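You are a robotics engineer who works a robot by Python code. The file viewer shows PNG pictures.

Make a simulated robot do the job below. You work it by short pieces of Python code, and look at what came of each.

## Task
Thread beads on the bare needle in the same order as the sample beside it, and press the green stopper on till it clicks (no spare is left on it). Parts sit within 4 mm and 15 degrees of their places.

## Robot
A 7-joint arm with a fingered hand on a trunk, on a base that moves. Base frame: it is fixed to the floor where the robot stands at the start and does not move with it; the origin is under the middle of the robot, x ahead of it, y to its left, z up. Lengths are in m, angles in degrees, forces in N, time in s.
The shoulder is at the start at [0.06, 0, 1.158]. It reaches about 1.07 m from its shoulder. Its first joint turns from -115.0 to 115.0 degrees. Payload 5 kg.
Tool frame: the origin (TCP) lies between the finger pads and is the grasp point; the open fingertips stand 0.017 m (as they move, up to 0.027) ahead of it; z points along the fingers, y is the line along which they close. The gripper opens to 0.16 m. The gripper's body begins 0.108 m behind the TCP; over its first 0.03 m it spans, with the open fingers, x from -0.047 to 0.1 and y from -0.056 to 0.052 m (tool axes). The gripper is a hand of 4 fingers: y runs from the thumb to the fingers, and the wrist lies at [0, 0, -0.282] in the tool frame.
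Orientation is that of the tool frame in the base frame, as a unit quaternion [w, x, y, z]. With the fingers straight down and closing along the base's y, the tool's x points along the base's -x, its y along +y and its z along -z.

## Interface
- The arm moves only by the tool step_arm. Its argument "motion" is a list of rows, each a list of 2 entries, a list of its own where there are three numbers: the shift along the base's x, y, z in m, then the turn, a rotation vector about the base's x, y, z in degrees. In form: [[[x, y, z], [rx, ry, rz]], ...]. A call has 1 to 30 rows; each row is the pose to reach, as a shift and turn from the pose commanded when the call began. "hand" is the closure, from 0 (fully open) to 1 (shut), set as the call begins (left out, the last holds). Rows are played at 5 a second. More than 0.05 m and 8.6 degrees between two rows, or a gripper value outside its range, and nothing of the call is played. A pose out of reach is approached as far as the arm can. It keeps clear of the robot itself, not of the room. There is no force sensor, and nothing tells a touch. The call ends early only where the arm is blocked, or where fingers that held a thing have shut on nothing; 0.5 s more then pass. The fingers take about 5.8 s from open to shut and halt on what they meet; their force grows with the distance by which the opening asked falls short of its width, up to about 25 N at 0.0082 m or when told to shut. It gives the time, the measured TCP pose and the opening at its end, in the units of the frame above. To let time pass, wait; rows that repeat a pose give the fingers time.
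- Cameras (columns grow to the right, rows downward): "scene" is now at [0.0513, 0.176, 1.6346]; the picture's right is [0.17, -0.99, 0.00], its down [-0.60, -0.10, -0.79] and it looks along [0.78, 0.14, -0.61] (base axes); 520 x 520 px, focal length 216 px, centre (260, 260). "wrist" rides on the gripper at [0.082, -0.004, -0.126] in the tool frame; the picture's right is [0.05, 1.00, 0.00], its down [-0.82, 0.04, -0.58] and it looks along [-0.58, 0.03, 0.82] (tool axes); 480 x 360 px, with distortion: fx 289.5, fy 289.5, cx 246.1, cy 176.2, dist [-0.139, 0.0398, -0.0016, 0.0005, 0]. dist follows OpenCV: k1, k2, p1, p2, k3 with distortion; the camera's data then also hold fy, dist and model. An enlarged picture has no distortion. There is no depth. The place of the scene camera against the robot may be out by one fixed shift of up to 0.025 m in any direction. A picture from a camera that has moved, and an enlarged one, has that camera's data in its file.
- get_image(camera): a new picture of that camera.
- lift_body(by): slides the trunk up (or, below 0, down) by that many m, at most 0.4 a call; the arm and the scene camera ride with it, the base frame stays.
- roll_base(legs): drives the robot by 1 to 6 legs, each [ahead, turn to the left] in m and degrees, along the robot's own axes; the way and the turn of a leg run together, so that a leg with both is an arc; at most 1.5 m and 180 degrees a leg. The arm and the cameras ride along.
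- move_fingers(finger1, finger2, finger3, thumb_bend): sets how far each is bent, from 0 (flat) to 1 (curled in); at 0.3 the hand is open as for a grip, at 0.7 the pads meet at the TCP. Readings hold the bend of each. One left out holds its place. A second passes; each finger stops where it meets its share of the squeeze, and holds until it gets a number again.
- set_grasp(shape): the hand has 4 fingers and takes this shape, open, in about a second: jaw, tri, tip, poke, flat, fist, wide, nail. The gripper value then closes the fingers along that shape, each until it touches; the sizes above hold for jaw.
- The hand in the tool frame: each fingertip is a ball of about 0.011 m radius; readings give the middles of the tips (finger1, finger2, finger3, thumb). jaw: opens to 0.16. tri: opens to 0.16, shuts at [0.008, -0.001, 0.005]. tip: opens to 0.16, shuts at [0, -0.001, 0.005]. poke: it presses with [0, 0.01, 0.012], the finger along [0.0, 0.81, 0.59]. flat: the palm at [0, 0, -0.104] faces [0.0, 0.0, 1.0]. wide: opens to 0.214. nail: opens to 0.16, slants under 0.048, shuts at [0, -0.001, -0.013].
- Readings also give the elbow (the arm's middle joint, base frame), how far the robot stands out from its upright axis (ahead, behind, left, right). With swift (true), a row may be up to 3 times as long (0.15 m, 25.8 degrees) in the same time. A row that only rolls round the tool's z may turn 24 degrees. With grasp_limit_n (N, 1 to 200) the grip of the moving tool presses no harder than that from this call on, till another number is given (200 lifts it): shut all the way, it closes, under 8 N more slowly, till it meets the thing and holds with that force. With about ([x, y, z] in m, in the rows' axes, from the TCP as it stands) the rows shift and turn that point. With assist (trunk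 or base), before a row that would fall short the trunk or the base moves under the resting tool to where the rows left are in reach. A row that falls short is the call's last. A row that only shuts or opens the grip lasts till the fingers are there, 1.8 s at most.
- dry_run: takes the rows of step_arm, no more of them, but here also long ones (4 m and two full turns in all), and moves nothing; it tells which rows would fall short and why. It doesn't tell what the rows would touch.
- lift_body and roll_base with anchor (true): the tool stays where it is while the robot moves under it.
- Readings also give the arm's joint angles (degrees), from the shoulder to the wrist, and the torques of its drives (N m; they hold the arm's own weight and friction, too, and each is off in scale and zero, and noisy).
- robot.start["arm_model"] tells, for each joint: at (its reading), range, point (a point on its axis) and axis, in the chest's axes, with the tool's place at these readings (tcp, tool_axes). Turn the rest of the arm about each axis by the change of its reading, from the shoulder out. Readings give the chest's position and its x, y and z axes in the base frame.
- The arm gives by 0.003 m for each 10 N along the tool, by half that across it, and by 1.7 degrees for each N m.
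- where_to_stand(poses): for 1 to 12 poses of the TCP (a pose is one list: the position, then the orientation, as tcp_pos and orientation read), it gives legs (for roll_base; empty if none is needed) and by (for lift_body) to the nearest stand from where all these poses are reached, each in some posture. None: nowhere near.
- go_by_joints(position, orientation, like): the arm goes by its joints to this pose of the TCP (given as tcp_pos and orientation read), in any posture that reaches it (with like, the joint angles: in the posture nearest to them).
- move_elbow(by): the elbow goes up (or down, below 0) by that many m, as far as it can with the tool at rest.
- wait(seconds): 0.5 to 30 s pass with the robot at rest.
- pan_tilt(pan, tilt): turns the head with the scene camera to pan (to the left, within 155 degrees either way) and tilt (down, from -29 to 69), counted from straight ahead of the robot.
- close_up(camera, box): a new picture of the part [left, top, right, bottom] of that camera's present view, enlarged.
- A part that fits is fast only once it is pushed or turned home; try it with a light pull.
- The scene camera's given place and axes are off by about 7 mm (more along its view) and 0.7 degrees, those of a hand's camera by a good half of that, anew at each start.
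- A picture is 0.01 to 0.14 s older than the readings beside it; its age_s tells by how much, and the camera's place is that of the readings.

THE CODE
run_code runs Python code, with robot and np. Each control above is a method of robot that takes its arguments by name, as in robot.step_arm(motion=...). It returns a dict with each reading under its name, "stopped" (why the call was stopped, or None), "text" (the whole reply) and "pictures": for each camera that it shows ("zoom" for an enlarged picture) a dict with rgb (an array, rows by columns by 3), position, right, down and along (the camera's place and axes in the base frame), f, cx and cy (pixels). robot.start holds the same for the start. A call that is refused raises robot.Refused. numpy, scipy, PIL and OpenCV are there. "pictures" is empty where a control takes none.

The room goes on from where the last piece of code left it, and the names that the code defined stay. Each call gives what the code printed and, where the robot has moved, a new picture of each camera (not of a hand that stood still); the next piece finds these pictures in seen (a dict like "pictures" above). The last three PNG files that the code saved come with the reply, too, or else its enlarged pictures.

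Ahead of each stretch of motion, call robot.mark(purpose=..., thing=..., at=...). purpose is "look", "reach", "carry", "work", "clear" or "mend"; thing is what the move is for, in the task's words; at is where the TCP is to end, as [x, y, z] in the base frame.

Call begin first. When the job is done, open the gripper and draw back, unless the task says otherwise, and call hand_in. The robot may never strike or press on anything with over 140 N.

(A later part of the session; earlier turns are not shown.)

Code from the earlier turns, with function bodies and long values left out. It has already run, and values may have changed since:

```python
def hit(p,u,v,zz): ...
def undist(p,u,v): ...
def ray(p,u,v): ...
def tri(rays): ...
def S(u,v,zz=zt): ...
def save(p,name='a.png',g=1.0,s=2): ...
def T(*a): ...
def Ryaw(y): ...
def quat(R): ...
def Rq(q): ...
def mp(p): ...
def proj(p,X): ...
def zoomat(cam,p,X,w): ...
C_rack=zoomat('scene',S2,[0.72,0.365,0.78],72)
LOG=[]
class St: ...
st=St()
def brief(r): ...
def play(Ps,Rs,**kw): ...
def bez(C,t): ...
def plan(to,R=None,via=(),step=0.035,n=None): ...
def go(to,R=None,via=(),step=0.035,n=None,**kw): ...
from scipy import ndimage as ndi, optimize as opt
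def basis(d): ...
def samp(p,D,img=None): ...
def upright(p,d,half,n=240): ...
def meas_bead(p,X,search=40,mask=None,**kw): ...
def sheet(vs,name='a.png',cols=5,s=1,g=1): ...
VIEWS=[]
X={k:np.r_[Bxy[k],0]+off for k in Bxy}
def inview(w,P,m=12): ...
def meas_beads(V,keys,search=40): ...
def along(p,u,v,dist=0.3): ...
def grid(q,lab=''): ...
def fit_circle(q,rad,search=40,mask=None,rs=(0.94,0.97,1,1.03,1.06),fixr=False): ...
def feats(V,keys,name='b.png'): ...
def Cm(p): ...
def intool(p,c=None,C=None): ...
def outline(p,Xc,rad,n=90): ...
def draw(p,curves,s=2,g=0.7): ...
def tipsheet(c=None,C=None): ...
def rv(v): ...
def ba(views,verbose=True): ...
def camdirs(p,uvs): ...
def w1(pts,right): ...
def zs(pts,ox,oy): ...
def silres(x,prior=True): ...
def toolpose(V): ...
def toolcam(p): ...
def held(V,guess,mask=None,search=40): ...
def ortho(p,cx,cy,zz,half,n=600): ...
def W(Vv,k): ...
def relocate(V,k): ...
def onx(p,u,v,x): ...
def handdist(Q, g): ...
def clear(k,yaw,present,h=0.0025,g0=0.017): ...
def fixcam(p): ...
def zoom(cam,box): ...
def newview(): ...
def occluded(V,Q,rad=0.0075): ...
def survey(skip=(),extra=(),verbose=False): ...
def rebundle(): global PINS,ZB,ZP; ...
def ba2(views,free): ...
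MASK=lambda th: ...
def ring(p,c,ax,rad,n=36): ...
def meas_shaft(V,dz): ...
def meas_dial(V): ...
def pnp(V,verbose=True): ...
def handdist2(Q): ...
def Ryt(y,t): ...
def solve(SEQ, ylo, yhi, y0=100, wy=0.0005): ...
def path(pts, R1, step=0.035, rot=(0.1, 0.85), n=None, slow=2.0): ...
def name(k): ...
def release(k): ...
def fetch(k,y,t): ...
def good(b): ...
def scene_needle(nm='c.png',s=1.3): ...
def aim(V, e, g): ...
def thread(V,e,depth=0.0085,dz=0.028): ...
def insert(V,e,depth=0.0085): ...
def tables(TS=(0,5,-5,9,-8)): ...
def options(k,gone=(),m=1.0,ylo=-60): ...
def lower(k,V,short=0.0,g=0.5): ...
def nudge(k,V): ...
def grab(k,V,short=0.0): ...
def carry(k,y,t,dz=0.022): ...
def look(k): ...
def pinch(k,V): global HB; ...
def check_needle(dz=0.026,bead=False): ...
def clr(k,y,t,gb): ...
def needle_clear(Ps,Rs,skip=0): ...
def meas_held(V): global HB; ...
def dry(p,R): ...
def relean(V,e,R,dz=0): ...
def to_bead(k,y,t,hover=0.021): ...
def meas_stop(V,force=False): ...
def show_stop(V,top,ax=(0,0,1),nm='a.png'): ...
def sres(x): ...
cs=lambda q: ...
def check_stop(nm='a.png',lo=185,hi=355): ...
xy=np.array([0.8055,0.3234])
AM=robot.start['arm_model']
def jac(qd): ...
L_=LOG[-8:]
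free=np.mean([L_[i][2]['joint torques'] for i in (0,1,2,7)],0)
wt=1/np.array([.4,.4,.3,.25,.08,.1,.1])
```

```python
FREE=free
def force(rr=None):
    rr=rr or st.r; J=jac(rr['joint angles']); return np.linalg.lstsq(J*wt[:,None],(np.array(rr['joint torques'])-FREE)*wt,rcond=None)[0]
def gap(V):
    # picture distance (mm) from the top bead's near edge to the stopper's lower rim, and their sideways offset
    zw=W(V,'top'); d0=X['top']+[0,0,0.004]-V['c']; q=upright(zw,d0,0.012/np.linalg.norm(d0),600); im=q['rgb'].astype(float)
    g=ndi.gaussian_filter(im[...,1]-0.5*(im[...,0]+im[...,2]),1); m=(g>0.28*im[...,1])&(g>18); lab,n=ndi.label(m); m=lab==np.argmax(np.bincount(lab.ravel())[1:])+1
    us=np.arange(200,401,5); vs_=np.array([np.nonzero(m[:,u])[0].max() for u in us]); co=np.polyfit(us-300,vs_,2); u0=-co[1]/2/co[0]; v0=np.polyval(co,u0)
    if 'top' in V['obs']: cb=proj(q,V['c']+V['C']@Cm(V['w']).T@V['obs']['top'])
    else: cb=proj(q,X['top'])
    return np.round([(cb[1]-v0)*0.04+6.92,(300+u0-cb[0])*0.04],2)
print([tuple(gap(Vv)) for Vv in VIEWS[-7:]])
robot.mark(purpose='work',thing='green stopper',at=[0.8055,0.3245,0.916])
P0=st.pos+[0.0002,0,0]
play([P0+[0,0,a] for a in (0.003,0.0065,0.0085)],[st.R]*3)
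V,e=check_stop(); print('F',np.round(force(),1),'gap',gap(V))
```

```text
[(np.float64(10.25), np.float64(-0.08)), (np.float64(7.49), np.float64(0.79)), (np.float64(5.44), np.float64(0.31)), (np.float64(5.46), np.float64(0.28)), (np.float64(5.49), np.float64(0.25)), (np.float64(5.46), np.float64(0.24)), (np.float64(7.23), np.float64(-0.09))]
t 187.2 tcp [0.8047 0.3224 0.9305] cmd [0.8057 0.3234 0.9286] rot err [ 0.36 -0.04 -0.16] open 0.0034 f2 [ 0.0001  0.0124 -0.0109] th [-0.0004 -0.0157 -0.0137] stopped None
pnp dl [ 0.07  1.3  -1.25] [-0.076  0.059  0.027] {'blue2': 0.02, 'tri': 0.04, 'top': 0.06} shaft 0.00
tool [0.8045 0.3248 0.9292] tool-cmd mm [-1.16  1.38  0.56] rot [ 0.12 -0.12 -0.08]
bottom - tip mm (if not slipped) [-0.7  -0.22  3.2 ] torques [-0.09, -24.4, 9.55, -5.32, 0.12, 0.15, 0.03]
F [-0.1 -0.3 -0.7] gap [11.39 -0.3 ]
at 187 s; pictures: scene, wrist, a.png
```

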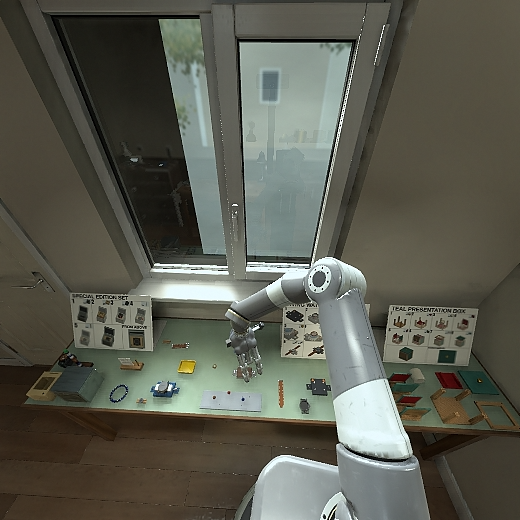

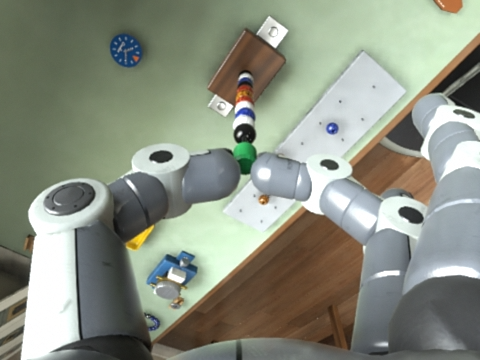

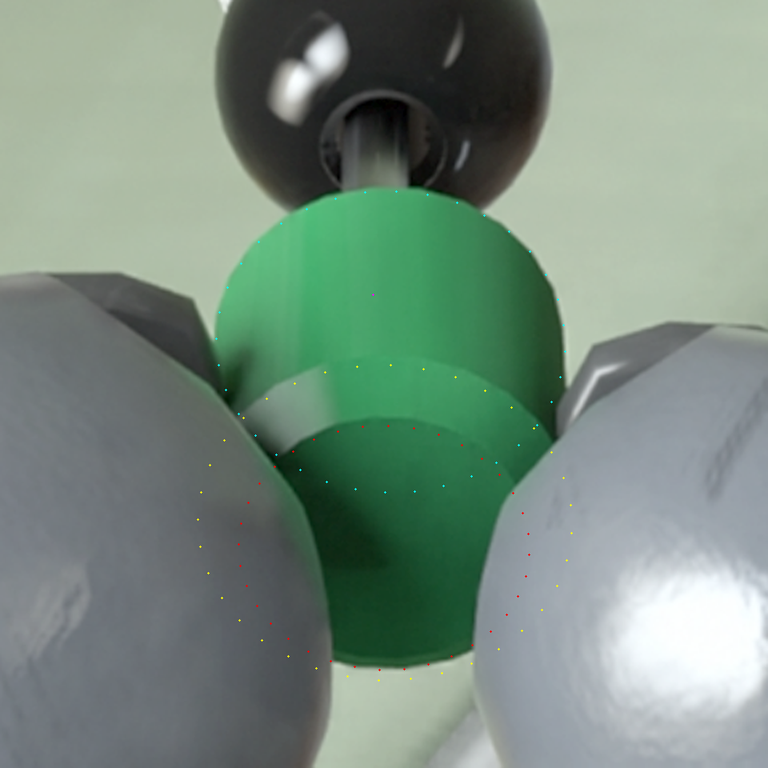

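```python
P0=np.r_[aim(V,e,0.5),st.pos[2]]; L=e[2]+0.0055
play([P0-[0,0,L*a] for a in (0.12,0.4,0.75,1)],[st.R]*4,hand=1.0,grasp_limit_n=14)
V,e=check_stop(lo=195,hi=345); rec=[(round(st.pos[2],4),np.round(e*1000,2),np.round(force(),1),gap(V))]
if force()[2]>-3 and gap(V)[0]<7.9:
    for i in range(8):
        play([st.pos-[0,0,0.001]],[st.R]); V,e=check_stop(lo=200,hi=340); F=force(); rec.append((round(st.pos[2],4),np.round(e*1000,2),np.round(F,1),gap(V)))
        if F[2]<-7: break
for a in rec: print(*a)
```

```text
t 188.3 tcp [0.8054 0.3229 0.9195] cmd [0.8062 0.3235 0.9199] rot err [ 0.26  0.01 -0.16] open 0.003 f2 [ 0.0001  0.0124 -0.0109] th [-0.0004 -0.0157 -0.0137] stopped None
pnp dl [-0.19  0.68 -0.14] [-0.079  0.025  0.029] {'blue2': 0.03, 'tri': 0.03, 'top': 0.05} shaft 0.00
tool [0.8049 0.3249 0.9187] tool-cmd mm [-1.31  1.47 -1.24] rot [ 0.04 -0.04 -0.03]
bottom - tip mm (if not slipped) [-0.39 -0.09 -7.3 ] torques [-0.85, -25.41, 9.6, -4.66, 0.09, -0.02, 0.05]
t 188.8 tcp [0.8064 0.3235 0.9188] cmd [0.8062 0.3235 0.9189] rot err [ 0.36 -0.04 -0.16] open 0.003 f2 [ 0.0001  0.0124 -0.0109] th [-0.0004 -0.0157 -0.0137] stopped None
pnp dl [-0.49  0.47 -0.93] [-0.048  0.039 -0.04 ] {'amber1': 0.03, 'blue2': 0.05, 'tri': 0.03, 'top': 0.02} shaft 0.00
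tool [0.8049 0.3251 0.9181] tool-cmd mm [-1.26  1.67 -0.85] rot [ 0.06 -0.08  0.01]
bottom - tip mm (if not slipped) [-0.34  0.12 -7.91] torques [-0.72, -24.43, 8.94, -4.53, 0.11, 0.04, 0.08]
t 189.0 tcp [0.8064 0.3235 0.9188] cmd [0.8062 0.3235 0.9179] rot err [ 0.36 -0.04 -0.16] open 0.003 f2 [ 0.0001  0.0124 -0.0109] th [-0.0004 -0.0157 -0.0137] stopped None
pnp dl [-0.5   0.43 -0.89] [-0.042  0.041 -0.046] {'amber1': 0.03, 'blue2': 0.05, 'tri': 0.03, 'top': 0.02} shaft 0.00
tool [0.8049 0.3251 0.9181] tool-cmd mm [-1.25  1.66  0.21] rot [ 0.07 -0.09 -0.  ]
bottom - tip mm (if not slipped) [-0.33  0.11 -7.86] torques [-0.49, -24.71, 9.24, -4.62, 0.15, 0.04, 0.08]
t 189.4 tcp [0.8065 0.3234 0.9185] cmd [0.8062 0.3235 0.9169] rot err [ 0.36 -0.04 -0.16] open 0.003 f2 [ 0.0001  0.0124 -0.0109] th [-0.0004 -0.0157 -0.0137] stopped None
pnp dl [-0.5   0.46 -0.9 ] [-0.055  0.041 -0.053] {'amber1': 0.03, 'blue2': 0.05, 'tri': 0.04, 'top': 0.02} shaft 0.00
tool [0.8051 0.3251 0.9178] tool-cmd mm [-1.11  1.58  0.88] rot [ 0.06 -0.09 -0.02]
bottom - tip mm (if not slipped) [-0.19  0.03 -8.19] torques [-0.65, -23.97, 9.51, -4.49, 0.17, -0.06, 0.0]
t 189.6 tcp [0.806  0.3236 0.9177] cmd [0.8062 0.3235 0.9159] rot err [ 0.36 -0.04 -0.16] open 0.003 f2 [ 0.0001  0.0124 -0.0109] th [-0.0004 -0.0157 -0.0137] stopped None
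pnp dl [ 0.78  1.59 -0.23] [ 0.035  0.1   -0.01 ] {'amber1': 0.04, 'blue2': 0.03, 'tri': 0.02, 'top': 0.04} shaft 0.00
tool [0.8054 0.325  0.9172] tool-cmd mm [-0.77  1.49  1.34] rot [ 0.08 -0.11 -0.04]
bottom - tip mm (if not slipped) [ 0.16 -0.06 -8.72] torques [-0.94, -22.39, 8.97, -3.87, 0.1, -0.28, 0.0]
t 190.0 tcp [0.806  0.3236 0.9175] cmd [0.8062 0.3235 0.9149] rot err [ 0.31 -0.15 -0.16] open 0.0034 f2 [-0.0002  0.0114 -0.012 ] th [-0.0004 -0.0157 -0.0137] stopped None
pnp dl [ 0.76  1.59 -0.3 ] [ 0.042  0.1   -0.014] {'blue2': 0.03, 'tri': 0.02, 'top': 0.05} shaft 0.00
tool [0.8054 0.325  0.9171] tool-cmd mm [-0.78  1.49  2.18] rot [ 0.13 -0.16 -0.04]
bottom - tip mm (if not slipped) [ 0.16 -0.05 -8.89] torques [-1.55, -21.61, 8.31, -3.98, 0.0, -0.24, 0.11]
0.9199 [-0.39 -0.09 -7.3 ] [-0.3  0.1 -0.2] [ 6.38 -0.25]
0.9189 [-0.34  0.12 -7.91] [-0.3 -0.2 -2. ] [ 6.22 -0.11]
0.9179 [-0.33  0.11 -7.86] [-0.4 -0.1 -1.2] [ 6.24 -0.11]
0.9169 [-0.19  0.03 -8.19] [-0.5  0.5 -2.4] [ 5.96 -0.02]
0.9159 [ 0.16 -0.06 -8.72] [-0.2  1.2 -6.3] [5.47 0.3 ]
0.9149 [ 0.16 -0.05 -8.89] [ 0.2  1.2 -8.2] [5.45 0.28]
at 190 s; pictures: scene, wrist, a.png
```

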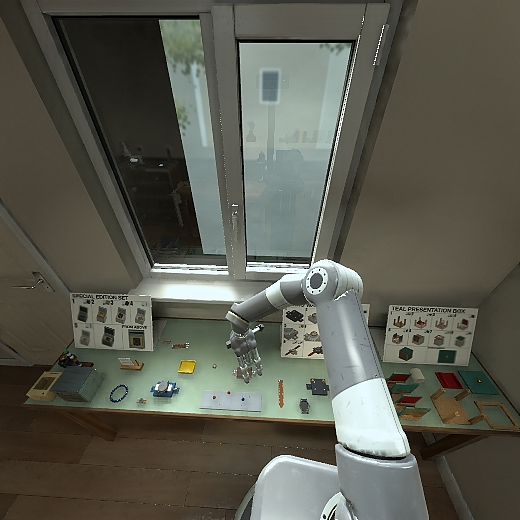

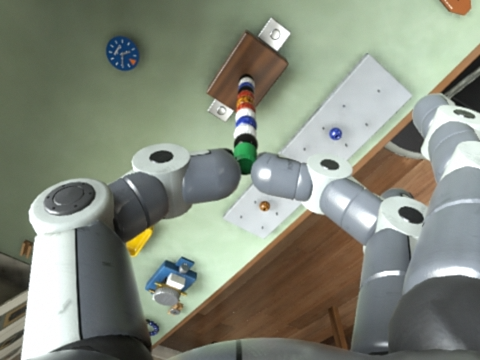

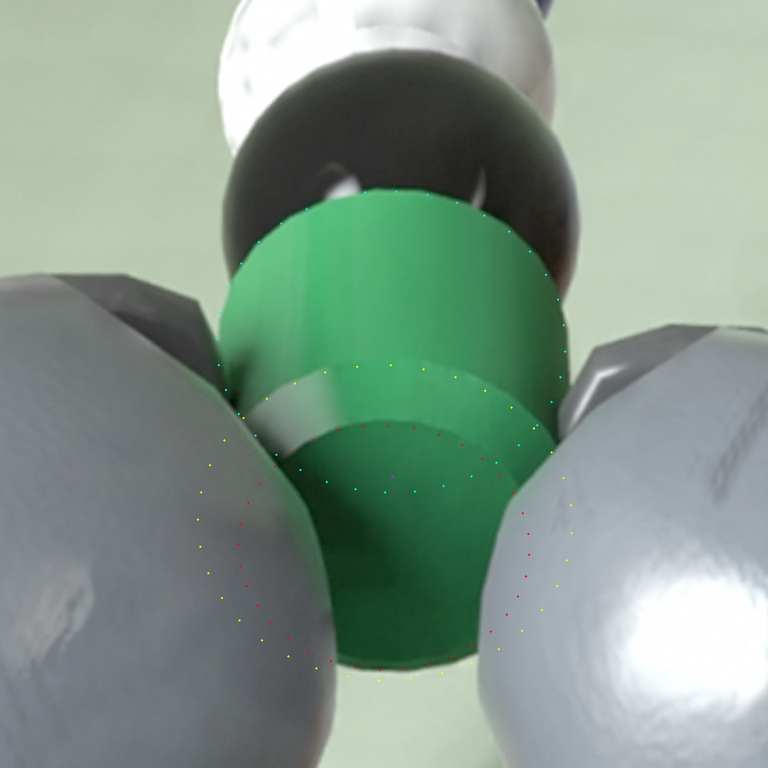

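```python
xy=st.pos[:2].copy()
play([np.r_[xy,z_] for z_ in (0.916,0.9172,0.9179)],[st.R]*3,hand=1.0,grasp_limit_n=5)
V,e=check_stop(lo=200,hi=340); print('F',np.round(force(),1),'gap',gap(V))
```

```text
t 191.1 tcp [0.806  0.3236 0.9178] cmd [0.8062 0.3235 0.9179] rot err [ 0.36 -0.04 -0.16] open 0.0034 f2 [-0.0002  0.0114 -0.0109] th [-0.0004 -0.0157 -0.0137] stopped None
pnp dl [ 0.74  1.58 -0.34] [ 0.048  0.097 -0.016] {'amber1': 0.04, 'blue2': 0.04, 'tri': 0.02, 'top': 0.04} shaft 0.00
tool [0.8054 0.3249 0.9173] tool-cmd mm [-0.79  1.47 -0.58] rot [ 0.03 -0.06 -0.06]
bottom - tip mm (if not slipped) [ 0.13 -0.09 -8.64] torques [-1.95, -25.06, 10.64, -5.18, 0.23, -0.33, 0.05]
F [-0.5  1.9 -0.4] gap [5.45 0.25]
at 191 s; pictures: scene, wrist, a.png
```

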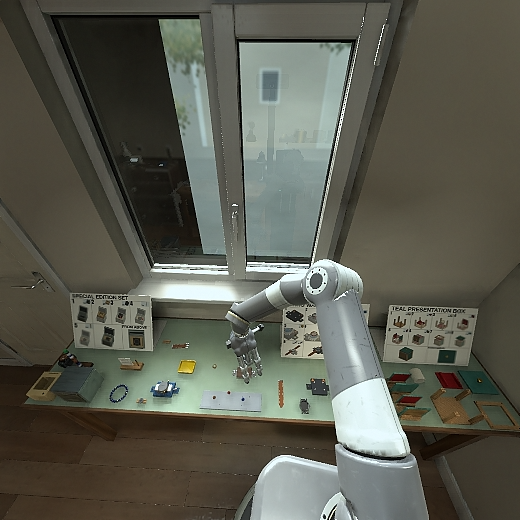

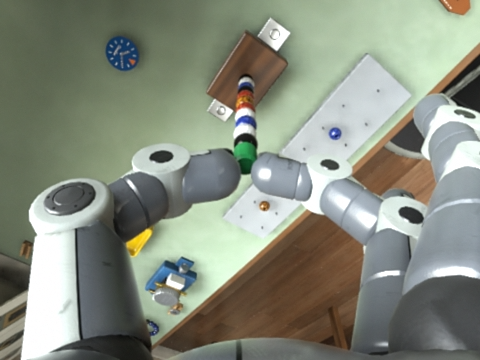

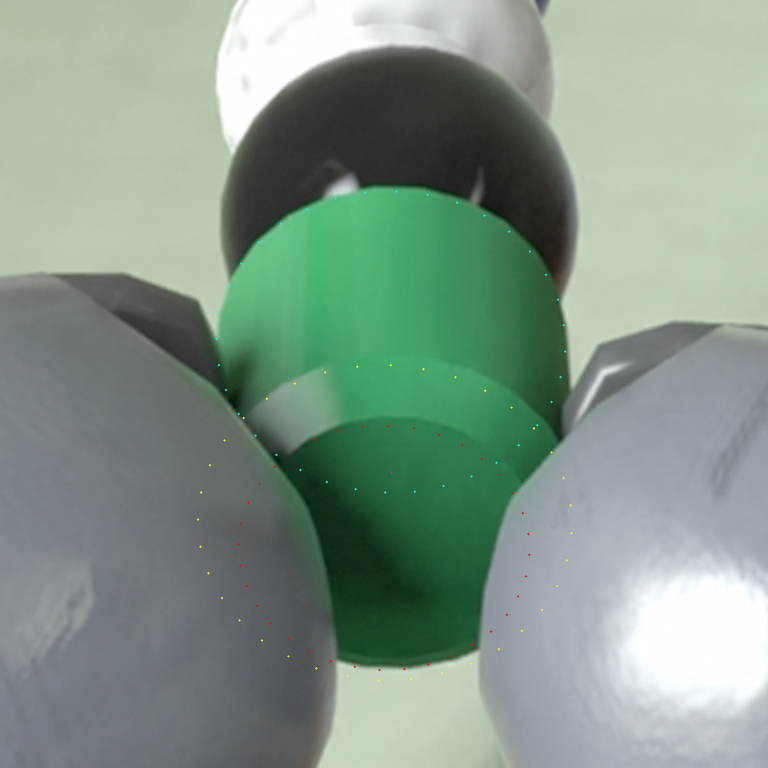

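```python
robot.mark(purpose='clear',thing='green stopper',at=[0.74,0.22,1.04])
play([st.pos],[st.R],hand=0.8)
V,e=check_stop(lo=200,hi=340); print('F',np.round(force(),1),'gap',gap(V))
```

```text
t 192.6 tcp [0.8065 0.3239 0.9182] cmd [0.8062 0.3235 0.9179] rot err [ 0.36 -0.04 -0.16] open 0.0311 f2 [ 0.      0.0258 -0.0107] th [-0.0001 -0.0295 -0.0135] stopped None
pnp dl [-0.26  0.74 -0.17] [-0.017  0.116  0.028] {'amber1': 0.05, 'blue2': 0.03, 'tri': 0.02, 'top': 0.04} shaft 0.00
tool [0.8051 0.3255 0.9171] tool-cmd mm [-1.03  2.06 -0.78] rot [ 0.06 -0.07 -0.01]
bottom - tip mm (if not slipped) [-0.11  0.51 -8.85] torques [-0.67, -24.85, 9.67, -4.9, 0.0, 0.1, 0.05]
F [-0.1 -0.1 -0.6] gap [5.4  0.27]
at 193 s; pictures: scene, wrist, a.png
```

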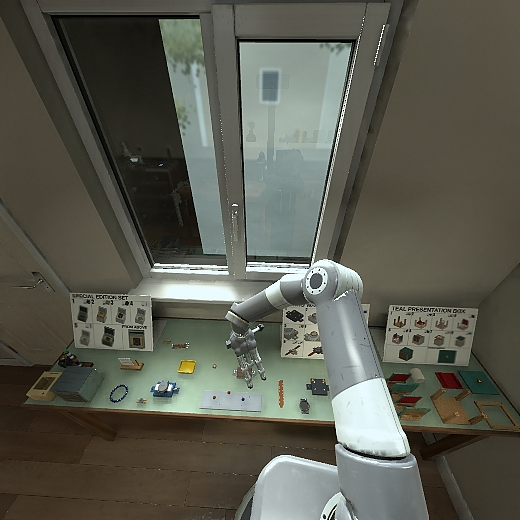

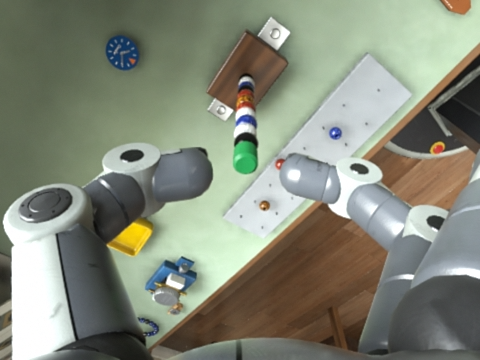

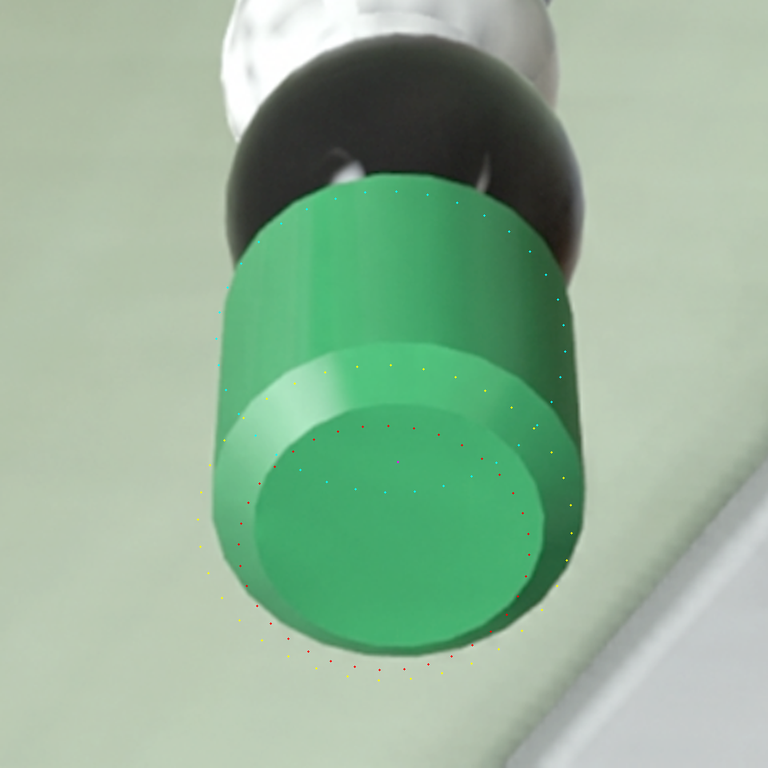

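```python
up=st.pos+[0,0,0.04]
Ps,Rs=path([up,up+[0,0,0.05],[0.76,0.23,1.035],[0.75,0.20,1.04]],st.R,step=0.04); print(needle_clear(Ps,Rs))
robot.mark(purpose='clear',thing='green stopper',at=[0.75,0.20,1.04])
play(Ps,Rs,hand=0.0,grasp_limit_n=200)
Sc=robot.get_image(camera='scene')['pictures']['scene']
z1=zoomat('scene',Sc,[0.808,0.331,0.855],30); z2=zoomat('scene',Sc,[0.695,1.11,0.86],36); z3=zoomat('scene',Sc,[0.72,0.365,0.78],72)
q1=upright(z1,np.array([0.81,0.333,0.86])-z1['position'],0.06,700); q2=upright(z2,np.array([0.698,1.113,0.865])-z2['position'],0.05,700)
save(np.hstack([q1['rgb'][:,150:550],q2['rgb'][:,150:550]]),'a.png',0.7,1.3); save(np.hstack([C_rack['rgb'],z3['rgb']]),'b.png',0.9,1.5)
```

```text
[ 12.  24.  51.  78. 104. 125. 141. 153. 157.]
t 194.8 tcp [0.751  0.2004 1.0393] cmd [0.75 0.2  1.04] rot err [ 0.31 -0.15 -0.16] open 0.1598 f2 [0.0005 0.0917 0.0055] th [ 0.     -0.0927  0.0043] stopped None
at 195 s; pictures: scene, wrist, a.png, b.png
```

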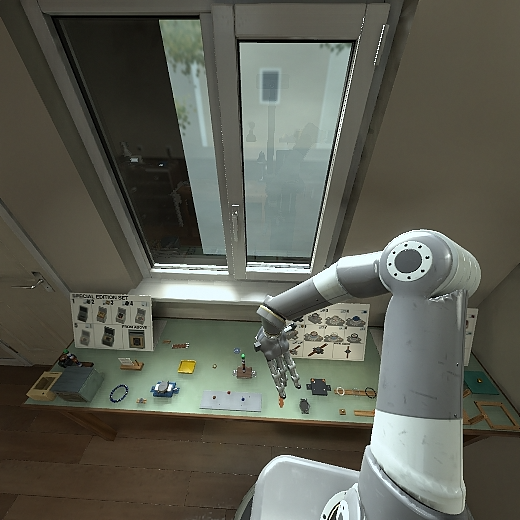

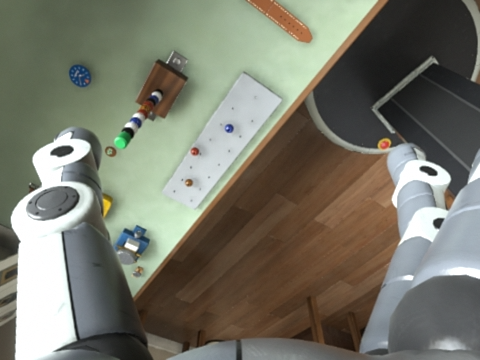

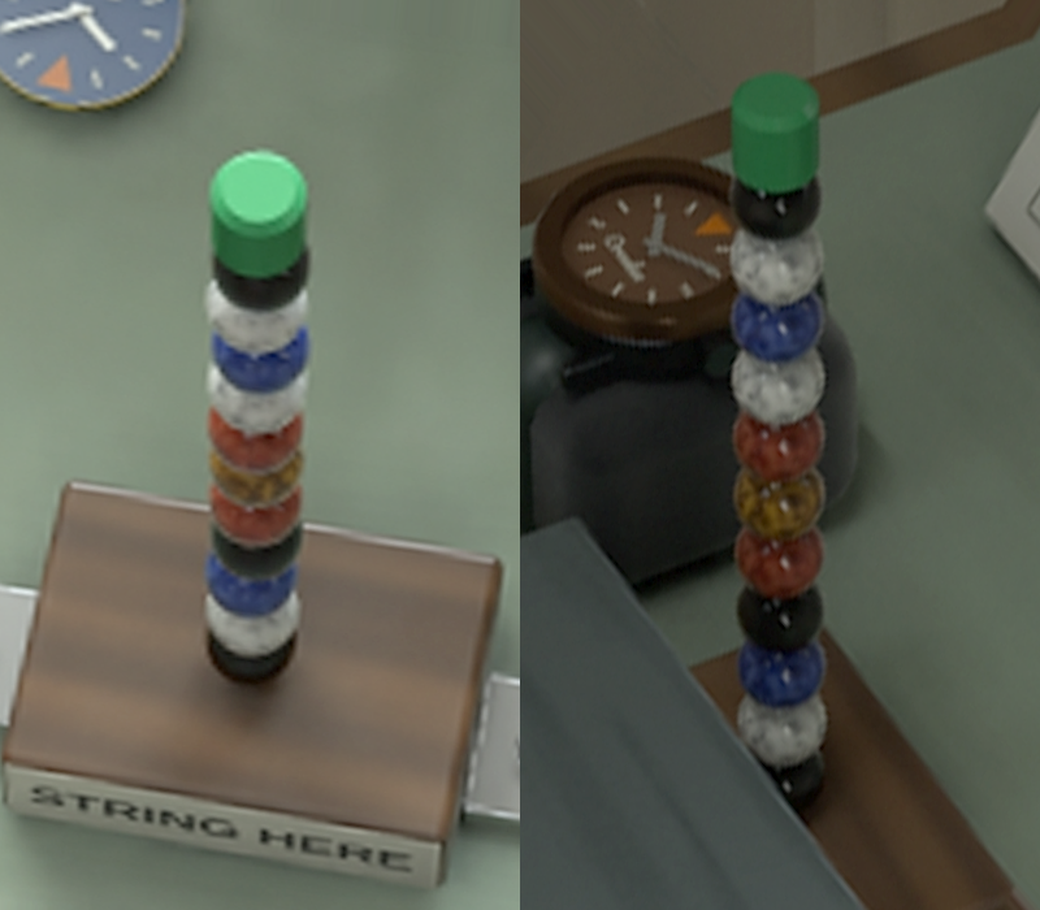

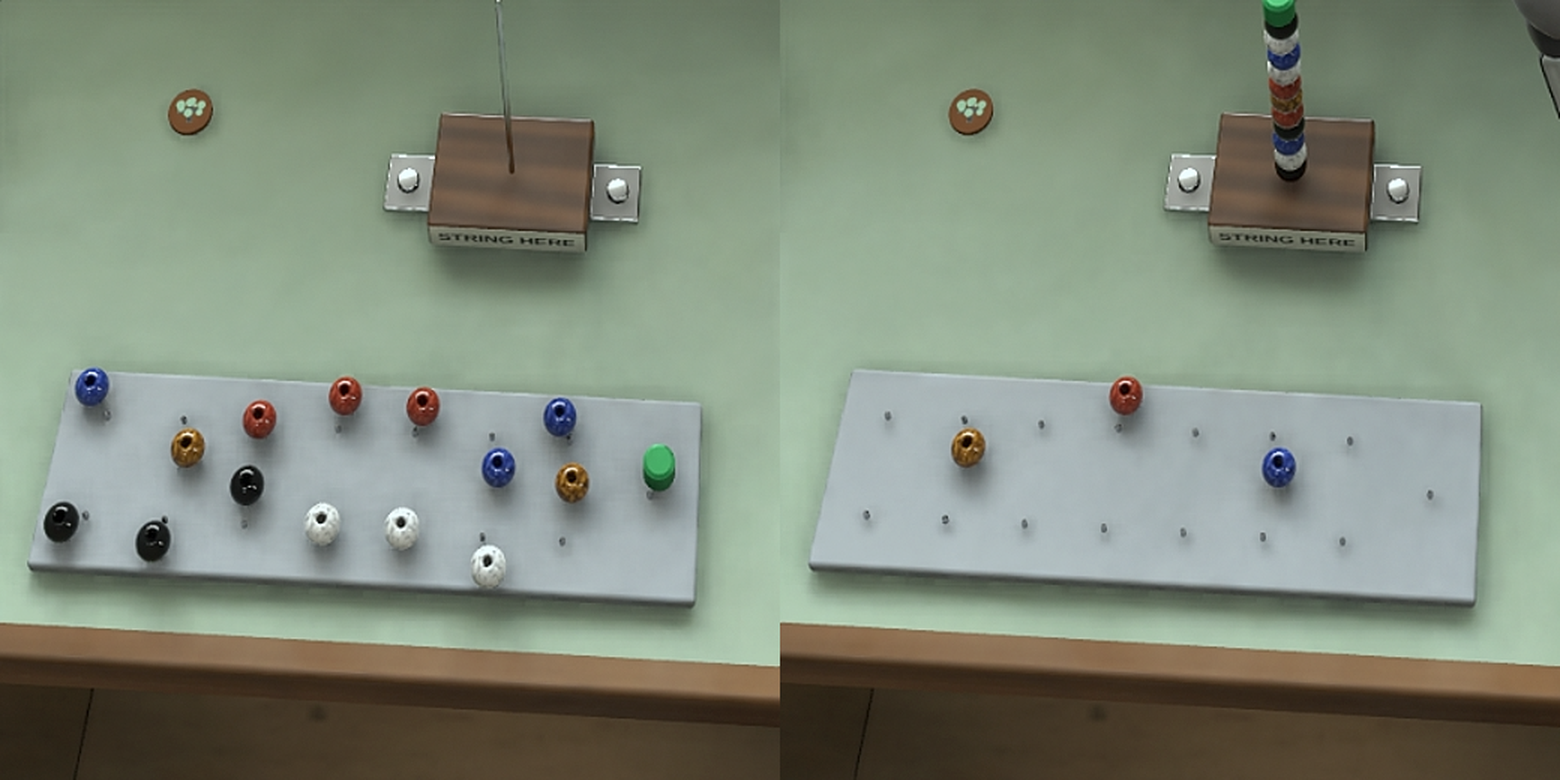

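Request:
hand_in()

```text
Handed in.
```

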